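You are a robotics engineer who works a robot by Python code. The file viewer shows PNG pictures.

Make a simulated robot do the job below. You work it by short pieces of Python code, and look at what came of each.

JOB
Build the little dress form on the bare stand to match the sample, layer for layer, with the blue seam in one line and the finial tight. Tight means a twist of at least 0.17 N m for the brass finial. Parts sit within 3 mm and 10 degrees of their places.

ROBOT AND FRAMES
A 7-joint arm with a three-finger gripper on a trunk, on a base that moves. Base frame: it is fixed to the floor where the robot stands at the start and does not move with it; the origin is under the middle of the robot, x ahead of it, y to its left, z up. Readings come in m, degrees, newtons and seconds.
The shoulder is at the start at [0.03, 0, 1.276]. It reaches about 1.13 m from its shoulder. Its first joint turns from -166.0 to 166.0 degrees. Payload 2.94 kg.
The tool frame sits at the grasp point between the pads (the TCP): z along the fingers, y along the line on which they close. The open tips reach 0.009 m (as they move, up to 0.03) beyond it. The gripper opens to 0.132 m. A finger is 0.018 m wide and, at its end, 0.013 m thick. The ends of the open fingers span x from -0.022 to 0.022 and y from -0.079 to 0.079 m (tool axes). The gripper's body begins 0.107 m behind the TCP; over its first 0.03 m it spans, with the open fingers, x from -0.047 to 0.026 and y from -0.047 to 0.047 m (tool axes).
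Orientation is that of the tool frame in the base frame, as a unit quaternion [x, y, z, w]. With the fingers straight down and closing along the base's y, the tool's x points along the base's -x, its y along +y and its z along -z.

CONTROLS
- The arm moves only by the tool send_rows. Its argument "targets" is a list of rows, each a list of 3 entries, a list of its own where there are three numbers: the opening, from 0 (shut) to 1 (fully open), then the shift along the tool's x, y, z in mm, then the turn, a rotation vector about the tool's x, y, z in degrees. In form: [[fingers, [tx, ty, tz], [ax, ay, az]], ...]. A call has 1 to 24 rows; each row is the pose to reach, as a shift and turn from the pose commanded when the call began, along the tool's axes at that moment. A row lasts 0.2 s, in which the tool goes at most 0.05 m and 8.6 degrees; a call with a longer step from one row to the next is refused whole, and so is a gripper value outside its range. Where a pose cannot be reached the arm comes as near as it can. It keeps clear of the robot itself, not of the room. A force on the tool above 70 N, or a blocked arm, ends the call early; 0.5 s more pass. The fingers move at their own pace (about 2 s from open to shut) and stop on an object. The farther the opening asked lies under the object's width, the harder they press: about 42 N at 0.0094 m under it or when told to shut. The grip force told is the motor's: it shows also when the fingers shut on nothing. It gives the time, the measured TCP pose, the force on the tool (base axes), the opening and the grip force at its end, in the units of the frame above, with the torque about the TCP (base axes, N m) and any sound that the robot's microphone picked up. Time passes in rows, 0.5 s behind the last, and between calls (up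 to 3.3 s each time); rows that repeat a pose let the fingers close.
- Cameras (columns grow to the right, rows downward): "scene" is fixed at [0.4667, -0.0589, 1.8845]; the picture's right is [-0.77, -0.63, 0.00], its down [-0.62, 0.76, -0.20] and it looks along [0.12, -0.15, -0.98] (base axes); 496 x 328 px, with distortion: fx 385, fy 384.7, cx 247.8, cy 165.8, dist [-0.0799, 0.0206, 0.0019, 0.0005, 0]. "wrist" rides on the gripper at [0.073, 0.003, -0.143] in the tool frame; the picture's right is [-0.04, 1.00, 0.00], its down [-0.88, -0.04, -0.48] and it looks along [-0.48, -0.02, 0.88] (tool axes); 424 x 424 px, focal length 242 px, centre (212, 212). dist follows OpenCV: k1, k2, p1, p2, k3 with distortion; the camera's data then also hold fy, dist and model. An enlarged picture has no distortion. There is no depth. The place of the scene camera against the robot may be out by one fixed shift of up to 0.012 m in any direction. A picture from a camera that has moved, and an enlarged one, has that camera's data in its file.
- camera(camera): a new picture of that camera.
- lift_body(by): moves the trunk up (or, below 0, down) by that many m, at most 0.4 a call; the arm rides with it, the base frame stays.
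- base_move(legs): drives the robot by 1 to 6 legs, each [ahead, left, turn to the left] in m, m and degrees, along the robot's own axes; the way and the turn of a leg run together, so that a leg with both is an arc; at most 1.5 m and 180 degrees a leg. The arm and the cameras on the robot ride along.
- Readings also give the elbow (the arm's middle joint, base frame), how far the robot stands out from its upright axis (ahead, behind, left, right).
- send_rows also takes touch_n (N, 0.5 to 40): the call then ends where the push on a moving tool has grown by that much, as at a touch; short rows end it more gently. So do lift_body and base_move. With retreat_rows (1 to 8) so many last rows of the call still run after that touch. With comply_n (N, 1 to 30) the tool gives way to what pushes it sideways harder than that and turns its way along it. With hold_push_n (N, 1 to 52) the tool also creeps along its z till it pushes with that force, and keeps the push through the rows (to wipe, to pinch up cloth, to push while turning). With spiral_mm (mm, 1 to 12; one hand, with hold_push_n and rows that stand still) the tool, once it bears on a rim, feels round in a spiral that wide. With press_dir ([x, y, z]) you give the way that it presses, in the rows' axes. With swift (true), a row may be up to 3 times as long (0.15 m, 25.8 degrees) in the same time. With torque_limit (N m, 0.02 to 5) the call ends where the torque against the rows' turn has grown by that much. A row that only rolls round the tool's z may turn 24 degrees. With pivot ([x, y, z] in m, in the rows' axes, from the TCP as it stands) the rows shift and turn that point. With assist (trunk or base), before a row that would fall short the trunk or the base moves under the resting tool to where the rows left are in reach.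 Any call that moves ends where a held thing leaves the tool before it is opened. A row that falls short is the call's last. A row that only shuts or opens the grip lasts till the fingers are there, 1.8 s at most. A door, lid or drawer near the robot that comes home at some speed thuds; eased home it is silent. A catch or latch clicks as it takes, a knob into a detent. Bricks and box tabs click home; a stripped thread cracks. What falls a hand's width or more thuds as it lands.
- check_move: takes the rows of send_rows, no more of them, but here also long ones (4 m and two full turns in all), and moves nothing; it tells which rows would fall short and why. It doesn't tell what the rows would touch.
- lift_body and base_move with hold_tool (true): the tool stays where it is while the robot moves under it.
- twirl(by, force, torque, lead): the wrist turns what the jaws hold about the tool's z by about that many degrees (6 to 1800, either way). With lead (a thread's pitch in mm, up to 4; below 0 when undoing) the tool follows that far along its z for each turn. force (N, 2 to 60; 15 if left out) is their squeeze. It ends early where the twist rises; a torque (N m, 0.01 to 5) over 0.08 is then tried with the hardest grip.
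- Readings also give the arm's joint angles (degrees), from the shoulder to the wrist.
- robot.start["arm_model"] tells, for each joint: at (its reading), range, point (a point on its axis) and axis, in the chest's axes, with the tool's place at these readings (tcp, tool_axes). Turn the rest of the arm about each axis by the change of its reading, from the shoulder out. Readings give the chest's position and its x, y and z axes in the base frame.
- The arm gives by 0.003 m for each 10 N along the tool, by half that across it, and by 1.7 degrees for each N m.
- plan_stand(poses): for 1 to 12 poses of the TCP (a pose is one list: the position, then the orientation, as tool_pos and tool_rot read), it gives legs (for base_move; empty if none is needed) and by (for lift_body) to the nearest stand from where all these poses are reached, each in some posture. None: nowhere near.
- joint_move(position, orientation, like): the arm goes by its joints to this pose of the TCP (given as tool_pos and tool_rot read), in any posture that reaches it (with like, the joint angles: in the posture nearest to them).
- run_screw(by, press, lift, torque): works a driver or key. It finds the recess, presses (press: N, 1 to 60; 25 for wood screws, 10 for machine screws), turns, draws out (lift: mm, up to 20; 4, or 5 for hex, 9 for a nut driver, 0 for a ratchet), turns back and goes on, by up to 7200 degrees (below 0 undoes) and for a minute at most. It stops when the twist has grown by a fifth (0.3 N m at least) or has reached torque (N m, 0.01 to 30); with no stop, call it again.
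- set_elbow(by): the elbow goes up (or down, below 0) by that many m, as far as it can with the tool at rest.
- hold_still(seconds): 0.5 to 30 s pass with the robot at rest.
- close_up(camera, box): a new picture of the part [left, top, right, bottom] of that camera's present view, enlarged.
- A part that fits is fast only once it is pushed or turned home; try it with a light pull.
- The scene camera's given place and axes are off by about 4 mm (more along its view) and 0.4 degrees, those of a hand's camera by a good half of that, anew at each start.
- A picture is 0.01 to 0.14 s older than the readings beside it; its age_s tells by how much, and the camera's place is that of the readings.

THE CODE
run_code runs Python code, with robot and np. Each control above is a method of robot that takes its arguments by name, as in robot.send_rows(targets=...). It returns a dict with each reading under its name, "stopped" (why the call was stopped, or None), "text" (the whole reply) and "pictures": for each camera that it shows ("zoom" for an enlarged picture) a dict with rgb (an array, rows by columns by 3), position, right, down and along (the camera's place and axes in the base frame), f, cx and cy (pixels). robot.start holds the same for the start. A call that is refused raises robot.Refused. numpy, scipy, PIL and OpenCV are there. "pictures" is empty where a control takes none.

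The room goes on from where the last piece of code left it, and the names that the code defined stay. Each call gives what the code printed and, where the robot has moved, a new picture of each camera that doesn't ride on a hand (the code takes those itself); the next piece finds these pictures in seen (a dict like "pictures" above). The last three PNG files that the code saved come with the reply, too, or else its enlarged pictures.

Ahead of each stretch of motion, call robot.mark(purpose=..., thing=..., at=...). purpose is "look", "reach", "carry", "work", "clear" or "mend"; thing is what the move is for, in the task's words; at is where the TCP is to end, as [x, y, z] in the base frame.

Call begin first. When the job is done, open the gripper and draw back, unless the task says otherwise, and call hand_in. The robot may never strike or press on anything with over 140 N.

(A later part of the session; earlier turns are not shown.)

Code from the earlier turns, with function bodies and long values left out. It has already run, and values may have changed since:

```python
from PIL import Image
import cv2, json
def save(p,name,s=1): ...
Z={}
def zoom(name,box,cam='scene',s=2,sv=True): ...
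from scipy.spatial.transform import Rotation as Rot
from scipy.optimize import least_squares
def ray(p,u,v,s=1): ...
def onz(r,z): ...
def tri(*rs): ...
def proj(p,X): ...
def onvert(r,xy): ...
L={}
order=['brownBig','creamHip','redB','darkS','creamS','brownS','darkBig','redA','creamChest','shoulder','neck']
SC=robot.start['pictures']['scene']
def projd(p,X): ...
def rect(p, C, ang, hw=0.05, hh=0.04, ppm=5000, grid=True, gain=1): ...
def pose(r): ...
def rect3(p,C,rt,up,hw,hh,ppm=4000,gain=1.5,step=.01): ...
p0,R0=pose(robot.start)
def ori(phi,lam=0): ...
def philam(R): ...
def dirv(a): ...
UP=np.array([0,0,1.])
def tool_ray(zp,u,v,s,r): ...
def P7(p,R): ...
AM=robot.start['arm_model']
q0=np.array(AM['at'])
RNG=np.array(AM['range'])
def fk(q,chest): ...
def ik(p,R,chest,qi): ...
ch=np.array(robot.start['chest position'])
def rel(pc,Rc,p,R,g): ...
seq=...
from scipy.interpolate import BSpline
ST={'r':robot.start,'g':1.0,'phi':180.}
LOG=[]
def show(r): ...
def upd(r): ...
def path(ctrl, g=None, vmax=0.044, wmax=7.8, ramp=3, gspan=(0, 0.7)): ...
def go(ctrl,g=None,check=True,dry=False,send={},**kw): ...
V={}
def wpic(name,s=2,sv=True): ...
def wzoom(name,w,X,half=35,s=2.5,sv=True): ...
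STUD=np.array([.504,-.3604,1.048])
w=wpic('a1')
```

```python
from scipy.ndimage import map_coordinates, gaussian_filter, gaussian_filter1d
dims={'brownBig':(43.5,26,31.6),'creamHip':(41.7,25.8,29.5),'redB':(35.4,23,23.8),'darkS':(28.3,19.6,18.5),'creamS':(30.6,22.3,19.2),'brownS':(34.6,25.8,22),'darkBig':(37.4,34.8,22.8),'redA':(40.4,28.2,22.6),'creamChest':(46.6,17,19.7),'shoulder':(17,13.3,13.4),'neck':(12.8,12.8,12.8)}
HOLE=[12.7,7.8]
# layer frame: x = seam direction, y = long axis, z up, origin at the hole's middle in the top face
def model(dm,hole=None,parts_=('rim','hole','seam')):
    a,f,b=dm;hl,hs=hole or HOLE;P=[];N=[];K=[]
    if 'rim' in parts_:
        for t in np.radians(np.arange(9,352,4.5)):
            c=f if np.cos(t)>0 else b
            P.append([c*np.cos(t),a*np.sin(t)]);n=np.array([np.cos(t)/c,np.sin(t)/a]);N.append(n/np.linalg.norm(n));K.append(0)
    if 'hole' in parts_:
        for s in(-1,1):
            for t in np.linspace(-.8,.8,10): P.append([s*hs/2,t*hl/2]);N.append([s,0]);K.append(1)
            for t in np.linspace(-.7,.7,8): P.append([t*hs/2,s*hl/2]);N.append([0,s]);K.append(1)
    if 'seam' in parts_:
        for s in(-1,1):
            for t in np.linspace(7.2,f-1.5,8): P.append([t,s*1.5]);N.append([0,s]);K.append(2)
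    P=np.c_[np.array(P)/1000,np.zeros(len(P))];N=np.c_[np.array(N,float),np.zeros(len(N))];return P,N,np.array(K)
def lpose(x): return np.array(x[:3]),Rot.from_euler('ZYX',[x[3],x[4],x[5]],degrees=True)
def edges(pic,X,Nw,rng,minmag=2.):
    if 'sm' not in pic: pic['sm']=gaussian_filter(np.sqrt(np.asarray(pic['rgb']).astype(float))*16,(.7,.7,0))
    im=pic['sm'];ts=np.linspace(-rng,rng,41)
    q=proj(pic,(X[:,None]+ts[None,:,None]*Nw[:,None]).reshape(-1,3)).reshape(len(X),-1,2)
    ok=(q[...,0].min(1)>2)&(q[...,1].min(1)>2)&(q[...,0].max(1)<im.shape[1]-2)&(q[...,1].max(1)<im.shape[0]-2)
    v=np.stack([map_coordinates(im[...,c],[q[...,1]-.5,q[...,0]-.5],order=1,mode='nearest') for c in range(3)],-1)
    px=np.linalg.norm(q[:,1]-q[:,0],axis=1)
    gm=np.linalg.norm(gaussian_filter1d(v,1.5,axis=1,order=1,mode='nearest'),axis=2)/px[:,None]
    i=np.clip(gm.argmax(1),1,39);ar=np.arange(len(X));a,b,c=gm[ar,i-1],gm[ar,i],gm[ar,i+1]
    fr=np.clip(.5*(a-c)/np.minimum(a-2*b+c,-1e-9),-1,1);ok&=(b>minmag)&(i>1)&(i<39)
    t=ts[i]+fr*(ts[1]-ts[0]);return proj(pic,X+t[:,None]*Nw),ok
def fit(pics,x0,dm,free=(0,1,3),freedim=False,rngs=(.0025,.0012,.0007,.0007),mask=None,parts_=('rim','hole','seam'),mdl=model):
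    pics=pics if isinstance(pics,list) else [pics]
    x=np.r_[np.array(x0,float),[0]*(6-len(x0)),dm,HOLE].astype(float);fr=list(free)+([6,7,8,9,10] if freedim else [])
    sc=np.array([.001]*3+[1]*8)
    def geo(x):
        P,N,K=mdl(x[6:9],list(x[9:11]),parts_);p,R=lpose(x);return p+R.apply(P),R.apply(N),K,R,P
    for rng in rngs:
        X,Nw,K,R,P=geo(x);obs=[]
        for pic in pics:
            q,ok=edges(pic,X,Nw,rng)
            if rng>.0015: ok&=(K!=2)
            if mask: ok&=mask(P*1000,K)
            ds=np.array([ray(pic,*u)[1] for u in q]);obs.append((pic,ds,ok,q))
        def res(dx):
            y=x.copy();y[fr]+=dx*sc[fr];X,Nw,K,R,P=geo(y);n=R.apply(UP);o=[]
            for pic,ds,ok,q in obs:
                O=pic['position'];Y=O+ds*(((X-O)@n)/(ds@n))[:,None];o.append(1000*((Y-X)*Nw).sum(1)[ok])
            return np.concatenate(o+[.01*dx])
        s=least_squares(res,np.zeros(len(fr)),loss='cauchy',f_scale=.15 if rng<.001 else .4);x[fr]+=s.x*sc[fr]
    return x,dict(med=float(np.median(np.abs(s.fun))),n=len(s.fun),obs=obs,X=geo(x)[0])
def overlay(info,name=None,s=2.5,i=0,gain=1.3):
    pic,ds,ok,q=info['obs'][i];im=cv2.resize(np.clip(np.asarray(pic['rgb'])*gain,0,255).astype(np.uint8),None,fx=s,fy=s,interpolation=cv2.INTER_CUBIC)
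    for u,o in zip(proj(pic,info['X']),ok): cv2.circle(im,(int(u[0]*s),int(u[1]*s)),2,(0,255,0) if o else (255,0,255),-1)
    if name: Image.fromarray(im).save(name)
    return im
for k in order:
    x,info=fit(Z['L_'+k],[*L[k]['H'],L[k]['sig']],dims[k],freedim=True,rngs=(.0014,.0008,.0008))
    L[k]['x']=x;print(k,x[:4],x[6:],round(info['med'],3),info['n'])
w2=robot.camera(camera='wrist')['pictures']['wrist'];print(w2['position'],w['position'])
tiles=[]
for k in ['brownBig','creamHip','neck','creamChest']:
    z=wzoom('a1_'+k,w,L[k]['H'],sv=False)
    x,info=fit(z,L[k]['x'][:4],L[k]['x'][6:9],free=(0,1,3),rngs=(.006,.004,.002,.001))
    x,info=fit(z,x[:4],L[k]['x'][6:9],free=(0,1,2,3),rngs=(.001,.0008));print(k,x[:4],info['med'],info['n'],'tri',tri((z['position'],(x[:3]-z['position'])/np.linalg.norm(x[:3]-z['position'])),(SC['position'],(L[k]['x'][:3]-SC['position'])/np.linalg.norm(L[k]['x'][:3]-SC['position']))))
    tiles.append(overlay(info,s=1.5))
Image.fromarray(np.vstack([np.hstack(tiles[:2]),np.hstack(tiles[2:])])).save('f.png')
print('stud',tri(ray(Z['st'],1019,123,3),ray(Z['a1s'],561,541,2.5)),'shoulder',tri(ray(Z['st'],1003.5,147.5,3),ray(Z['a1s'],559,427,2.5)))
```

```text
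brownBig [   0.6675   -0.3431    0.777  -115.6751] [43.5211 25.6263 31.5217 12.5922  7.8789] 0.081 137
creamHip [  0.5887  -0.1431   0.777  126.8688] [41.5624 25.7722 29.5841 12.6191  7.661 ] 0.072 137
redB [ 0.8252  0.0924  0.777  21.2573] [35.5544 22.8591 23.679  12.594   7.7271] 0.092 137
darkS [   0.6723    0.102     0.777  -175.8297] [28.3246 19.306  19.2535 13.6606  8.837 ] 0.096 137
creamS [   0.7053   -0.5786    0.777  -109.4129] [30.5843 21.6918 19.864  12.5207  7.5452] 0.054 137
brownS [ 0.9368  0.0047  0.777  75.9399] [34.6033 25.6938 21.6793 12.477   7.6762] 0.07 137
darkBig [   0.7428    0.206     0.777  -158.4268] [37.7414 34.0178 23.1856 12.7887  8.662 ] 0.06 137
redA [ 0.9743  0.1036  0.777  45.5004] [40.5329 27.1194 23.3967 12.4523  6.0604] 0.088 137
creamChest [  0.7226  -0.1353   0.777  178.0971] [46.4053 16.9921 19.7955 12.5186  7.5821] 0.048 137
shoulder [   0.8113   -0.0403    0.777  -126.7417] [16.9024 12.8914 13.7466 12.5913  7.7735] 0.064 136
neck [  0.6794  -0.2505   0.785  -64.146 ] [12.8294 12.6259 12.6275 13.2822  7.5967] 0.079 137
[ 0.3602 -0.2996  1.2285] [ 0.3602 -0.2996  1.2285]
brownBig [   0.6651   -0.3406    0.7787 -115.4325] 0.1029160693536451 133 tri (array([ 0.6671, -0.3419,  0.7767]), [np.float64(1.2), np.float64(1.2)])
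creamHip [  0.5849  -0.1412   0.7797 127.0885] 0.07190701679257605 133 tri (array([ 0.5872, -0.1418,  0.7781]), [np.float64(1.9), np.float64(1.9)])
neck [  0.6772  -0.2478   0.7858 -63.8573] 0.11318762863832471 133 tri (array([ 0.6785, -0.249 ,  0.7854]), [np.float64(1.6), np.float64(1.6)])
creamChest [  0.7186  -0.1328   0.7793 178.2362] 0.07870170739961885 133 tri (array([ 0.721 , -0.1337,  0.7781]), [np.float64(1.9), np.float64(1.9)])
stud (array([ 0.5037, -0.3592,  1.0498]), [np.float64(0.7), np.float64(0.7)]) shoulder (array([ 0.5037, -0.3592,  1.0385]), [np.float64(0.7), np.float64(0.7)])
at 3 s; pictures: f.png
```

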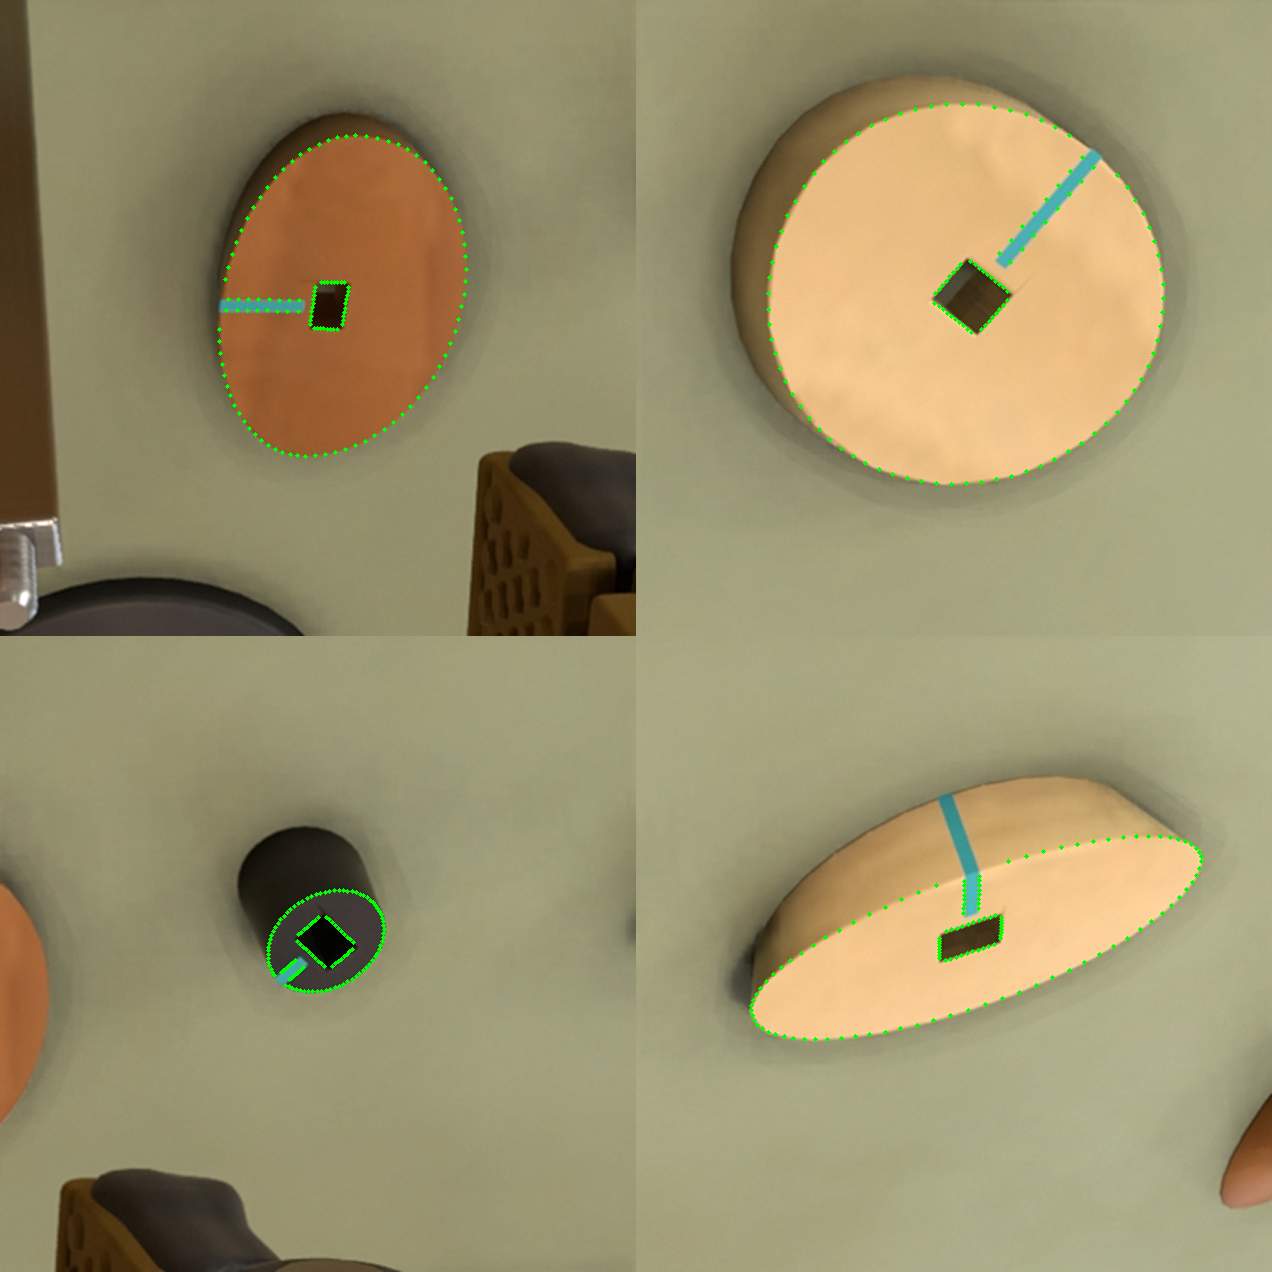

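```python
def bright(z,name,g=2.0,s=2.5):
    Image.fromarray(np.clip(np.asarray(z['rgb'])*g,0,255).astype(np.uint8)).resize((int(z['rgb'].shape[1]*s),int(z['rgb'].shape[0]*s)),Image.LANCZOS).save(name)
bright(zoom('tL',[122,165,192,235],cam='wrist',sv=False),'tL.png',1.6)
bright(zoom('tR',[245,155,315,225],cam='wrist',sv=False),'tR.png',2.2)
```

```text
at 3 s; pictures: tL.png, tR.png
```

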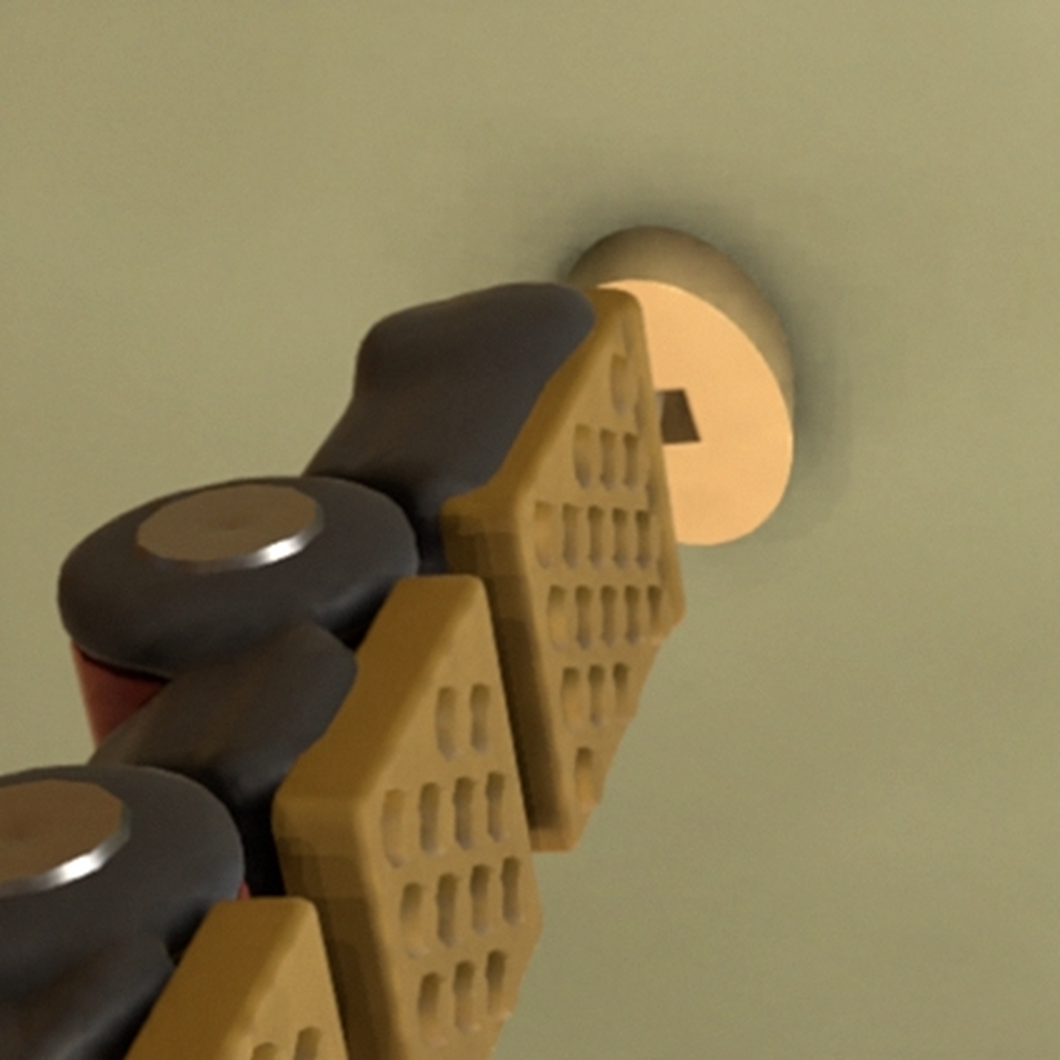

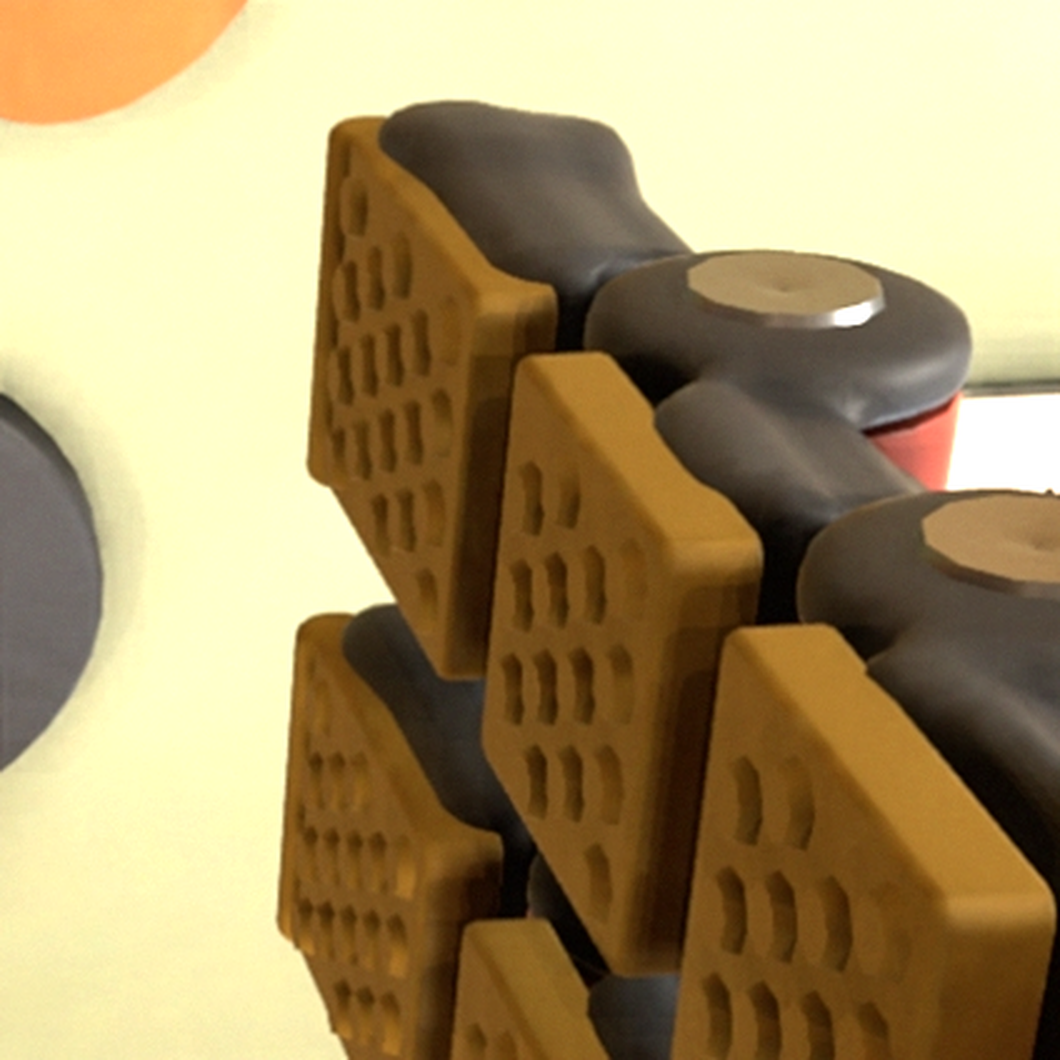

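```python
def camray(zp,u,v,s): 
    d=np.array([(u/s-zp['cx'])/zp['f'],(v/s-zp['cy'])/zp['f'],1]);return d
Rm0=np.stack([[-0.0432,0.9991,0.0005],[-0.8781,-0.0377,-0.4768],[-0.4764,-0.0212,0.879]],1);Rm0=Rot.from_matrix(Rm0)
obsP=[('tL',2.5,639,294,0,1,-1,0,0),('tL',2.5,686,614,0,-1,-1,0,0),('tL',2.5,518,500,0,1,-1,1,0),('tL',2.5,574,848,0,-1,-1,1,0),
('tR',2.5,330,122,1,1,1,0,0),('tR',2.5,307,476,1,-1,1,0,0),('tR',2.5,478,296,1,1,1,1,0),('tR',2.5,443,676,1,-1,1,1,0),('tR',2.5,297,620,-1,1,1,0,0),('tR',2.5,277,930,-1,-1,1,0,0),('tR',2.5,425,845,-1,1,1,1,0),
('tipL',2,603,148,0,1,-1,0,1),('tipL',2,672,442,0,-1,-1,0,1),('tipL',2,400,368,0,1,-1,1,1),('tipL',2,492,688,0,-1,-1,1,1)]
def f(x):
    c=x[:3];R=Rot.from_rotvec(np.radians(x[3:6]))*Rm0;o=[]
    for im,s,u,v,fx,e,sy,b,op in obsP:
        X=np.array([fx*x[6]+e*x[7],sy*((131.9 if op else 75.4)/2+x[10]),(9 if op else x[9])-b*x[8]])
        Y=R.inv().apply(X-c);d=camray(Z[im],u,v,s);o+=list((Y[:2]/Y[2]-d[:2])*160/.2)
    return np.r_[o,x[3:6]/.25,(c-[73,3,-143])/3,(x[6]-13)/.3,(x[7]-9)/.3,x[10]/1]
s=least_squares(f,[73,3,-143,0,0,0,13,9,26,25,0]);print(s.x,np.abs(s.fun[:30]).mean()*.2)
```

```text
[  74.0069    0.4253 -145.001    -0.1472    0.8732   -0.0589   13.1224    8.9465   25.8095   28.3059    1.2623] 0.28393302831686856
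at 3 s; pictures: none, as the robot has not moved
```

```python
s2=least_squares(lambda y:f(np.r_[y[:3],0,0,0,y[3:]]),[73,3,-143,13,9,26,25,0]);print(s2.x,np.abs(s2.fun[:30]).mean()*.2)
CM=s2.x[:3]/1000
def ext(wmm): return (-50+np.sqrt(6400-(wmm/2-12)**2))/1000
def camR(w): return Rot.from_matrix(np.stack([w['right'],w['down'],w['along']],1))
def toolc(w):
    R=camR(w)*Rm0.inv();return np.array(w['position'])-R.apply(CM),R
TH=.016
def grasp_pose(H,phi,lam,yh,wmm,xh=0.,clr=.0007,th=TH):
    # H: hole's middle in the top face; yh: its place along the tool's y
    l=np.radians(lam);xc=.022*np.sign(lam)
    zh=ext(wmm)-((th-clr)-(xc-xh)*np.sin(l))/np.cos(l)
    R=ori(phi,lam);h=np.array([xh,yh,zh]);return np.array(H)-R.apply(h),R,h
print(toolc(w)[0],philam(toolc(w)[1]))
G,RG,hh=grasp_pose([.6665,-.3415,.7775],154.5,25,-.003,56,xh=.001);print(G,hh)
robot.mark(purpose='reach',thing='big brown layer',at=G.tolist())
go([[.60,-.325,1.125,156,23],[G[0],G[1],1.0,154.5,25],[G[0],G[1],G[2]+.055,154.5,25]],g=.070/.132)
w=wpic('a2');z=wzoom('a2z',w,L['brownBig']['H'],half=55,sv=False)
x,info=fit(z,L['brownBig']['x'][:4],L['brownBig']['x'][6:9],free=(0,1,3),rngs=(.006,.004,.002))
x,info=fit(z,x[:4],L['brownBig']['x'][6:9],free=(0,1,2,3),rngs=(.002,.001,.0007));print(x[:4],info['med'],info['n']);overlay(info,'f.png');print(toolc(w)[0],philam(toolc(w)[1]))
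```

```text
[  75.8513    0.9458 -142.8369   13.1059    8.948    25.0766   27.7009    0.9639] 0.3510480538791654
[ 0.4708 -0.3454  1.1198] (np.float64(157.9637028324191), np.float64(19.797273565600563), np.float64(0.004523278659258598))
[ 0.6605 -0.3353  0.7972] [ 0.001  -0.003   0.0213]
t 6.1 p [ 0.66   -0.3359  0.8515] phi/lam/roll [154.47  25.19  -0.34] F [0.4, -0.1, -0.1] T [0.01, -0.02, -0.02] open 0.0694 grip 0.1 q [28.6, 37.3, 45.2, 69.1, 22.5, 3.3, -25.6] stopped None
   ["joints allow a turn about the tool's z of: [330.0, -160.0]"]
a2 cam in tool [ 0.0731  0.0035 -0.145 ] [-0.4743 -0.0184  0.88  ]
[   0.6678   -0.3403    0.7794 -115.1486] 0.10171850247385407 133
[ 0.6625 -0.3338  0.8543] (np.float64(154.62409465131663), np.float64(25.04997244648688), np.float64(-0.2882028949793483))
at 6 s; pictures: scene, a2.png, f.png
```

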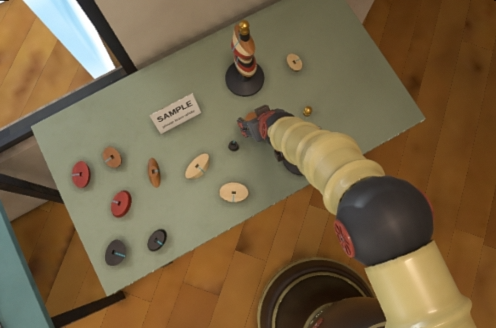

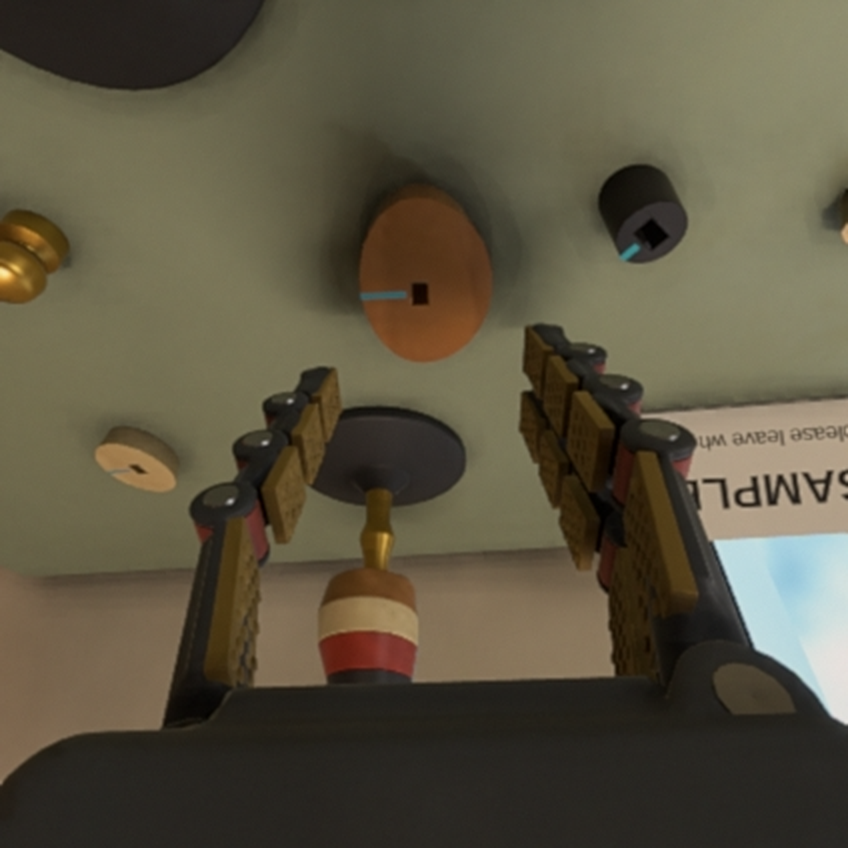

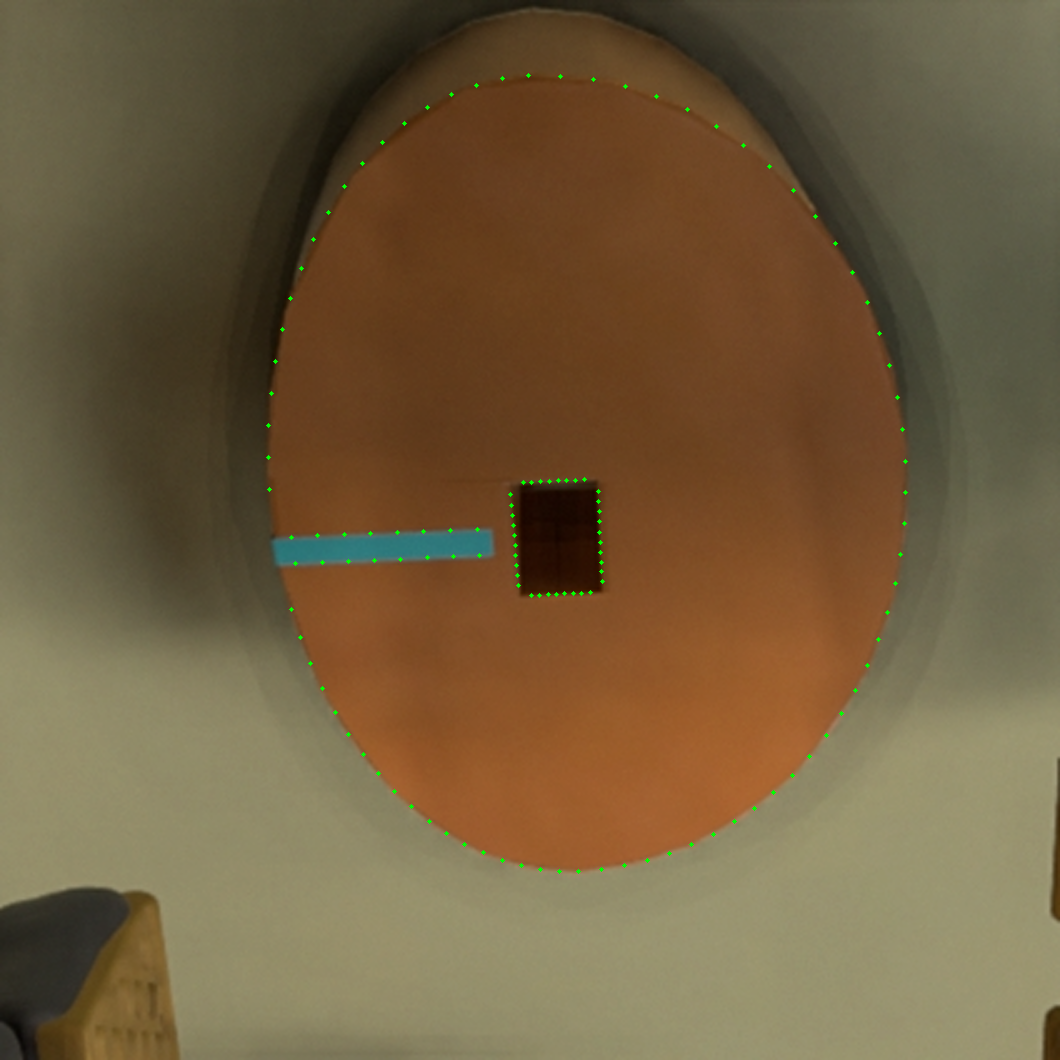

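```python
SA=tri(ray(Z['sa'],712,167,3),ray(Z['a1m'],586,1000,2.5));print('sample ball',SA)
Sx=onz(ray(Z['sa'],712,167,3),SA[0][2])
pts=[((508,634),34.8),((545,556),28.2),((612,468),17),((631,404),13.3),((628,303),12.8),((574,862),25.8)]
def f2(x):
    return np.concatenate([(proj(Z['sa'],np.r_[Sx[:2],x[1+i]]+r/1000*dirv(x[0]))[0]*3-np.array(uv)) for i,(uv,r) in enumerate(pts)])
s=least_squares(f2,[60,.96,.98,1,1.01,1.04,.89]);print(s.x,np.abs(s.fun).max())
# layer boundaries at the near end of the long axis in the wrist side view
for (u,v),a in zip([(530,168),(537,223),(545,290),(552,357),(555,408),(558,456),(565,506),(572,561),(578,613),(574,748),(578,863)],[43.5,41.6,35.5,28.3,30.6,34.6,37.6,40.5,46.4,14,12.8]):
    print(round(onvert(ray(Z['a1m'],u,v,2.5),SA[0][:2]+np.array([-.002,.001])+a/1000*dirv(155)[:2])[2],4),end=' ')
pt,Rt=toolc(V['a2']);G,RG,hh=grasp_pose(x[:3],x[3]-90,25,-.003,56,xh=.001);print(G-pt)
```

```text
sample ball (array([ 0.7934, -0.4415,  1.0662]), [np.float64(1.6), np.float64(1.6)])
[65.7407  0.9678  0.9854  1.0014  1.016   1.0421  0.8862] 3.770357872871614
0.8747 0.8912 0.9076 0.9226 0.9391 0.9551 0.9704 0.9862 1.0022 1.0171 1.0424 [-0.0007 -0.0004 -0.0552]
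at 6 s; pictures: none, as the robot has not moved
```

```python
def ease(n,ramp=3):
    v=np.minimum(1,np.minimum(np.arange(1,n+1),np.arange(n,0,-1))/ramp);return np.cumsum(v)/v.sum()
def rows(offs,g=None,rots=None,pivot=None,**kw):
    # offs: base-frame shifts (m) from the commanded pose; rots: base-frame rotation vectors (deg)
    _,Rc=pose(ST['r']);gs=[ST['g'] if g is None else g]*len(offs) if np.isscalar(g) or g is None else g
    rots=np.zeros((len(offs),3)) if rots is None else rots
    T=[[float(gg),[float(x) for x in 1000*Rc.inv().apply(o)],[float(x) for x in Rc.inv().apply(ro)]] for o,ro,gg in zip(offs,rots,gs)]
    if pivot is not None: kw['pivot']=[float(x) for x in pivot]
    r=robot.send_rows(targets=T,**kw);upd(r)
    if not r['stopped']: ST['g']=gs[-1]
    return r
def shift(d,n,g=None,rot=(0,0,0),ramp=3,**kw):
    e=ease(n,ramp);return rows(e[:,None]*np.array(d),g,e[:,None]*np.array(rot,float),**kw)
def grip(wmm,n=2): return rows(np.zeros((n,3)),wmm/132)
d=G-pt;e=np.array([.09,.18,.27,.36,.45,.54,.63,.72,.80,.87,.92,.955,.98,1.])
r=rows(e[:,None]*d,touch_n=4)
if not r['stopped']:
    r=grip(52,3)
w=wpic('a3');z=wzoom('a3z',w,L['brownBig']['H'],half=75,sv=False)
x,info=fit(z,x[:4],L['brownBig']['x'][6:9],free=(0,1,3),rngs=(.004,.002))
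x,info=fit(z,x[:4],L['brownBig']['x'][6:9],free=(0,1,2,3),rngs=(.002,.001,.0007));print(x[:4],info['med'],info['n']);overlay(info,'f.png',gain=1.8)
pt,Rt=toolc(w);print(pt,philam(Rt),'hole in tool',Rt.inv().apply(x[:3]-pt))
```

```text
t 9.2 p [ 0.6598 -0.336   0.7977] phi/lam/roll [154.47  25.19  -0.34] F [-0.4, -0.8, 0.1] T [-0.01, -0.01, -0.03] open 0.0694 grip 0.1 q [28.7, 40.1, 54.1, 57.9, 25.9, 2.9, -29.1] stopped None
   ["joints allow a turn about the tool's z of: [330.0, -160.0]"]
t 10.8 p [ 0.6595 -0.3358  0.7981] phi/lam/roll [154.6   24.95  -0.42] F [0.4, 0.6, 1.0] T [-0.04, 0.02, 0.01] open 0.0573 grip 20.1 q [28.6, 40.3, 53.4, 58.5, 25.7, 2.8, -28.8] stopped None
   ['mean force: [0.0, 0.18, 0.14]', "joints allow a turn about the tool's z of: [330.0, -160.0]"]
a3 cam in tool [ 0.0753  0.0018 -0.1448] [-0.4772 -0.0169  0.8787]
[   0.6675   -0.3411    0.7781 -115.2484] 0.14824757577970807 133
[ 0.6599 -0.3343  0.8002] (np.float64(154.74339479204855), np.float64(24.996128172109668), np.float64(-0.2114815769276983)) hole in tool [ 0.0005 -0.0028  0.0242]
at 11 s; pictures: scene, a3.png, f.png
```

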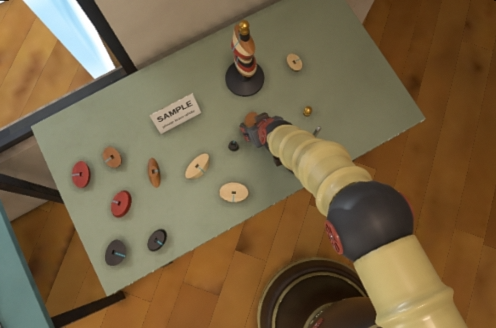

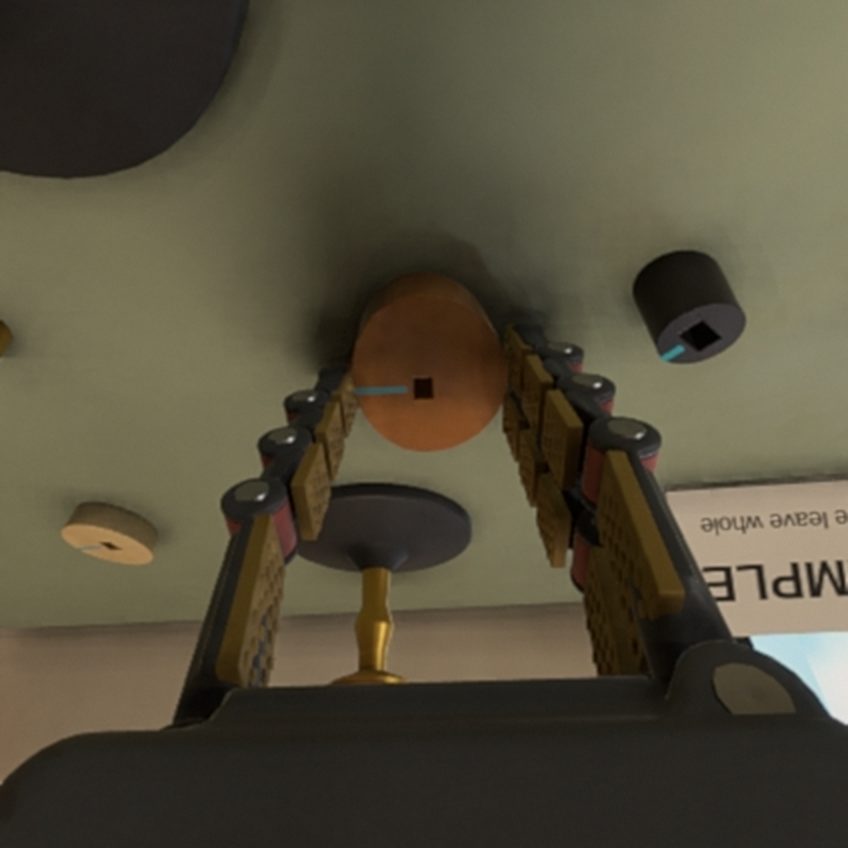

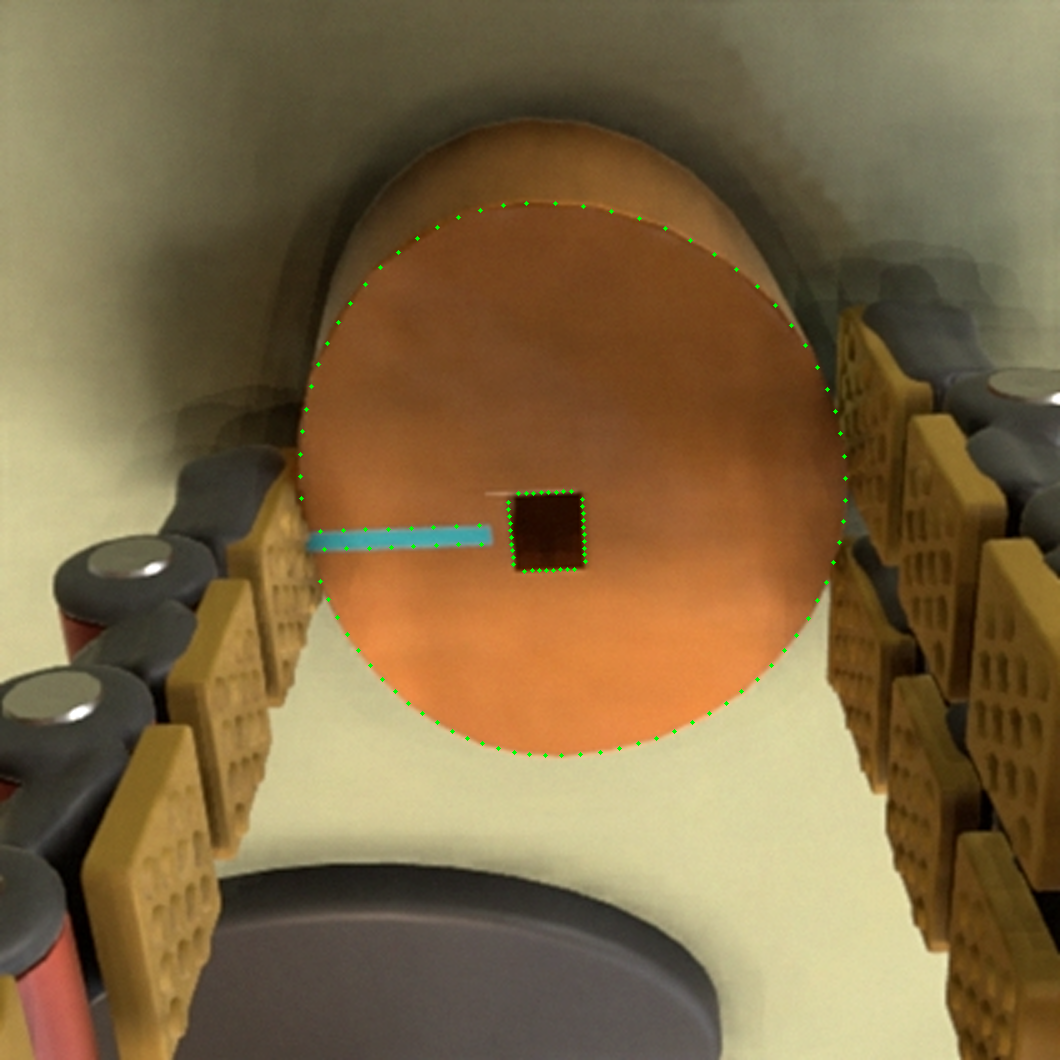

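```python
for nm,x0 in [('a2z',[.6678,-.3403,.7794,-115.1]),('a3z',x[:4])]:
    xx,info=fit(Z[nm],x0,L['brownBig']['x'][6:9],free=(0,1,2,3,4,5),rngs=(.002,.001,.0007));print(nm,xx[:6],info['med'])
q=np.array([onz(ray(Z['a1s'],*p,2.5),1.0385) for p in [(470,402),(642,383),(650,457),(477,472)]])
print(q,np.linalg.norm(np.diff(q,axis=0),axis=1),np.degrees(np.arctan2(*np.diff(q,axis=0)[:,1::-1].T)))
hT=Rt.inv().apply(x[:3]-pt)
STUD=np.array([.5032,-.3588,1.050]);PHI=70.
Rp=ori(PHI,25);T0=STUD+[0,0,TH+.015]-Rp.apply(hT);A=T0+.045*dirv(-20)
p,_=pose(ST['r'])
robot.mark(purpose='carry',thing='big brown layer',at=(T0-[0,0,.21]).tolist())
go([[p[0],p[1],.93,154.5,25],[.64,-.345,1.10,125,25],[*A,PHI,25]])
w=wpic('a4');bright(wzoom('a4s',w,STUD,sv=False),'a4s.png',1.4)
```

```text
a2z [   0.6675   -0.3402    0.7799 -115.1574   -0.3517   -0.4085] 0.09019184632822988
a3z [   0.6669   -0.3407    0.7787 -115.3259   -0.22     -0.4571] 0.14062690673898567
[[ 0.4991 -0.3628  1.0385]
 [ 0.5024 -0.352   1.0385]
 [ 0.5084 -0.3539  1.0385]
 [ 0.5047 -0.3649  1.0385]] [0.0113 0.0062 0.0116] [  72.9263  -18.0048 -108.6807]
t 14.8 p [ 0.5489 -0.3675  1.1015] phi/lam/roll [69.92 24.96  0.45] F [-0.1, -0.3, -0.7] T [0.03, -0.03, 0.02] open 0.0573 grip 19.7 q [25.2, 15.9, 39.1, 76.0, -32.7, 51.1, 106.6] stopped None
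   ["joints allow a turn about the tool's z of: [70.0, -280.0]"]
a4 cam in tool [ 0.0738  0.0015 -0.1449] [-0.4766 -0.0237  0.8788]
at 15 s; pictures: scene, a4.png, a4s.png
```

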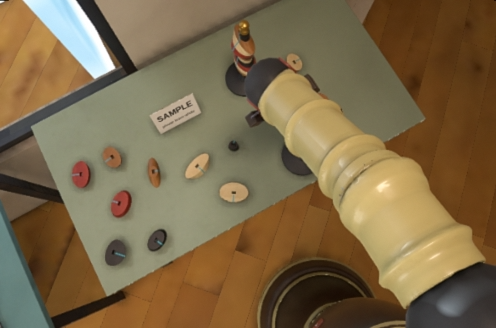

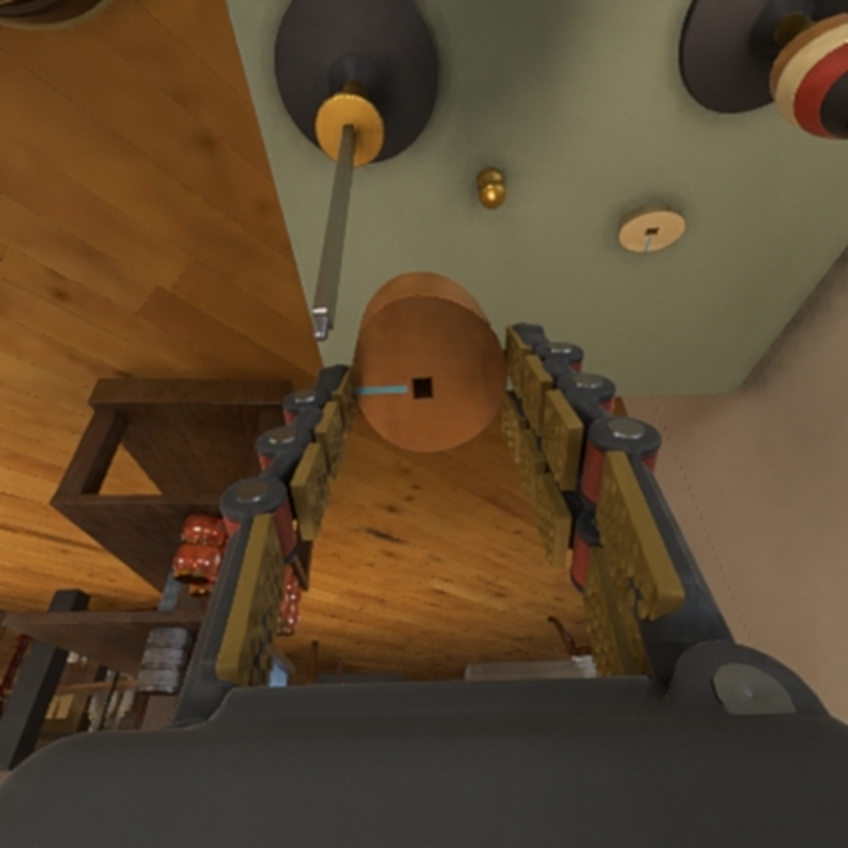

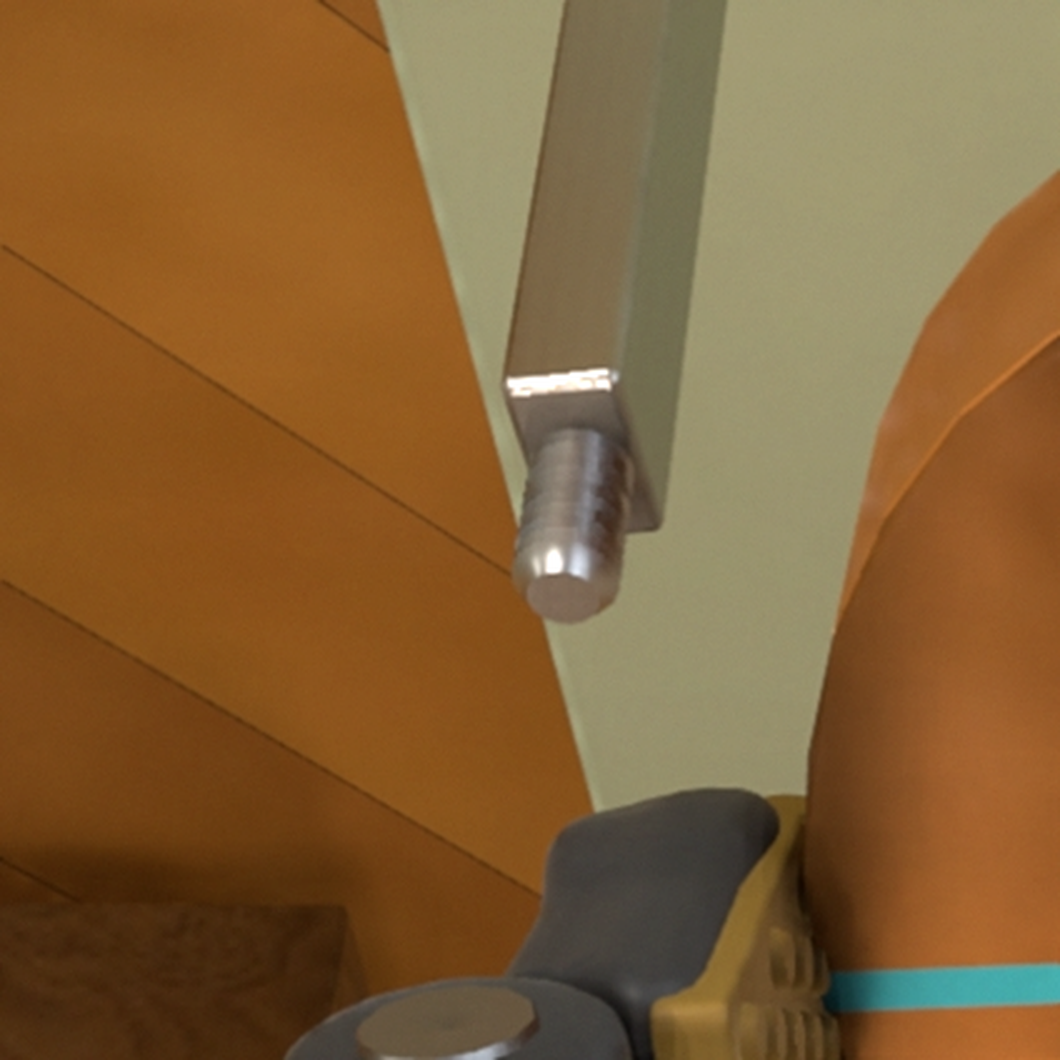

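```python
w=V['a4'];PLATE=np.array([.5036,-.3592,.8555]);FIN=np.array([.5742,-.4754,.7867])
zp=wzoom('a4p',w,PLATE,sv=False);zf=wzoom('a4f',w,FIN,sv=False);zc=wzoom('a4c',w,L['creamS']['H'],sv=False)
def circ(pic,X,r=22.,**kw):
    x,info=fit(pic,[*X,0],(r,r,r),free=(0,1),rngs=(.004,.002,.001),parts_=('rim',),**kw);return x[:3],info
def ball(pic,X,r=.0112):
    d=np.array(X)-pic['position'];d/=np.linalg.norm(d);yaw=np.degrees(np.arctan2(-d[1],-d[0]));pit=np.degrees(np.arccos(-d[2]))
    x,info=fit(pic,[*X,yaw,pit,0],(r*1000,)*3,free=(0,1,2),rngs=(.003,.0015,.001),parts_=('rim',),mask=lambda P,K:P[:,0]<4);return x[:3],info
OBS=[];VW={'sc':SC,'w0':Z['w0a'],'a1':V['a1'],'a2':V['a2'],'a3':V['a3'],'a4':V['a4']}
def ob(v,l,X=None,r=None,wt=1.):
    d=r[1] if r is not None else np.array(X)-VW[v]['position'];OBS.append((v,l,camR(VW[v]).inv().apply(d/np.linalg.norm(d)),wt))
def lay(pic,k):
    x,info=fit(pic,L[k]['x'][:4],L[k]['x'][6:9],free=(0,1,3),rngs=(.006,.004,.002));x,info=fit(pic,x[:4],L[k]['x'][6:9],free=(0,1,2,3),rngs=(.002,.001,.0007));return x,info
tiles=[]
for v,pic in [('sc',Z['st']),('w0',Z['w0a']),('a4',zp)]:
    X,info=circ(pic,PLATE);ob(v,'plate',X);tiles.append(overlay(info,s=1.2)[:380,:500])
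X,info=circ(V['a1'],PLATE);ob('a1','plate',X,wt=.4)
for k in order: ob('sc',k,L[k]['x'][:3])
for k in ['brownBig','creamHip','neck','creamChest']: ob('a1',k,lay(Z['a1_'+k],k)[0][:3])
ob('w0','creamS',lay(Z['w0b'],'creamS')[0][:3]);ob('w0','brownBig',r=ray(Z['w0a'],413,725,2.5));ob('w0','neck',lay(Z['w0a'],'neck')[0][:3])
ob('a4','creamS',lay(zc,'creamS')[0][:3])
ob('sc','stud',r=ray(Z['st'],1019,123,3));ob('a1','stud',r=ray(Z['a1s'],561,541,2.5));ob('a4','stud',r=ray(Z['a4s'],563,596,2.5))
ob('sc','fin',r=ray(Z['z2'],517,110,2));ob('w0','fin',r=ray(Z['w0b'],554,324,2.5))
bright(zf,'a4f.png',1.2)
Image.fromarray(np.hstack(tiles)).save('f.png')
```

```text
at 15 s; pictures: a4f.png, f.png
```

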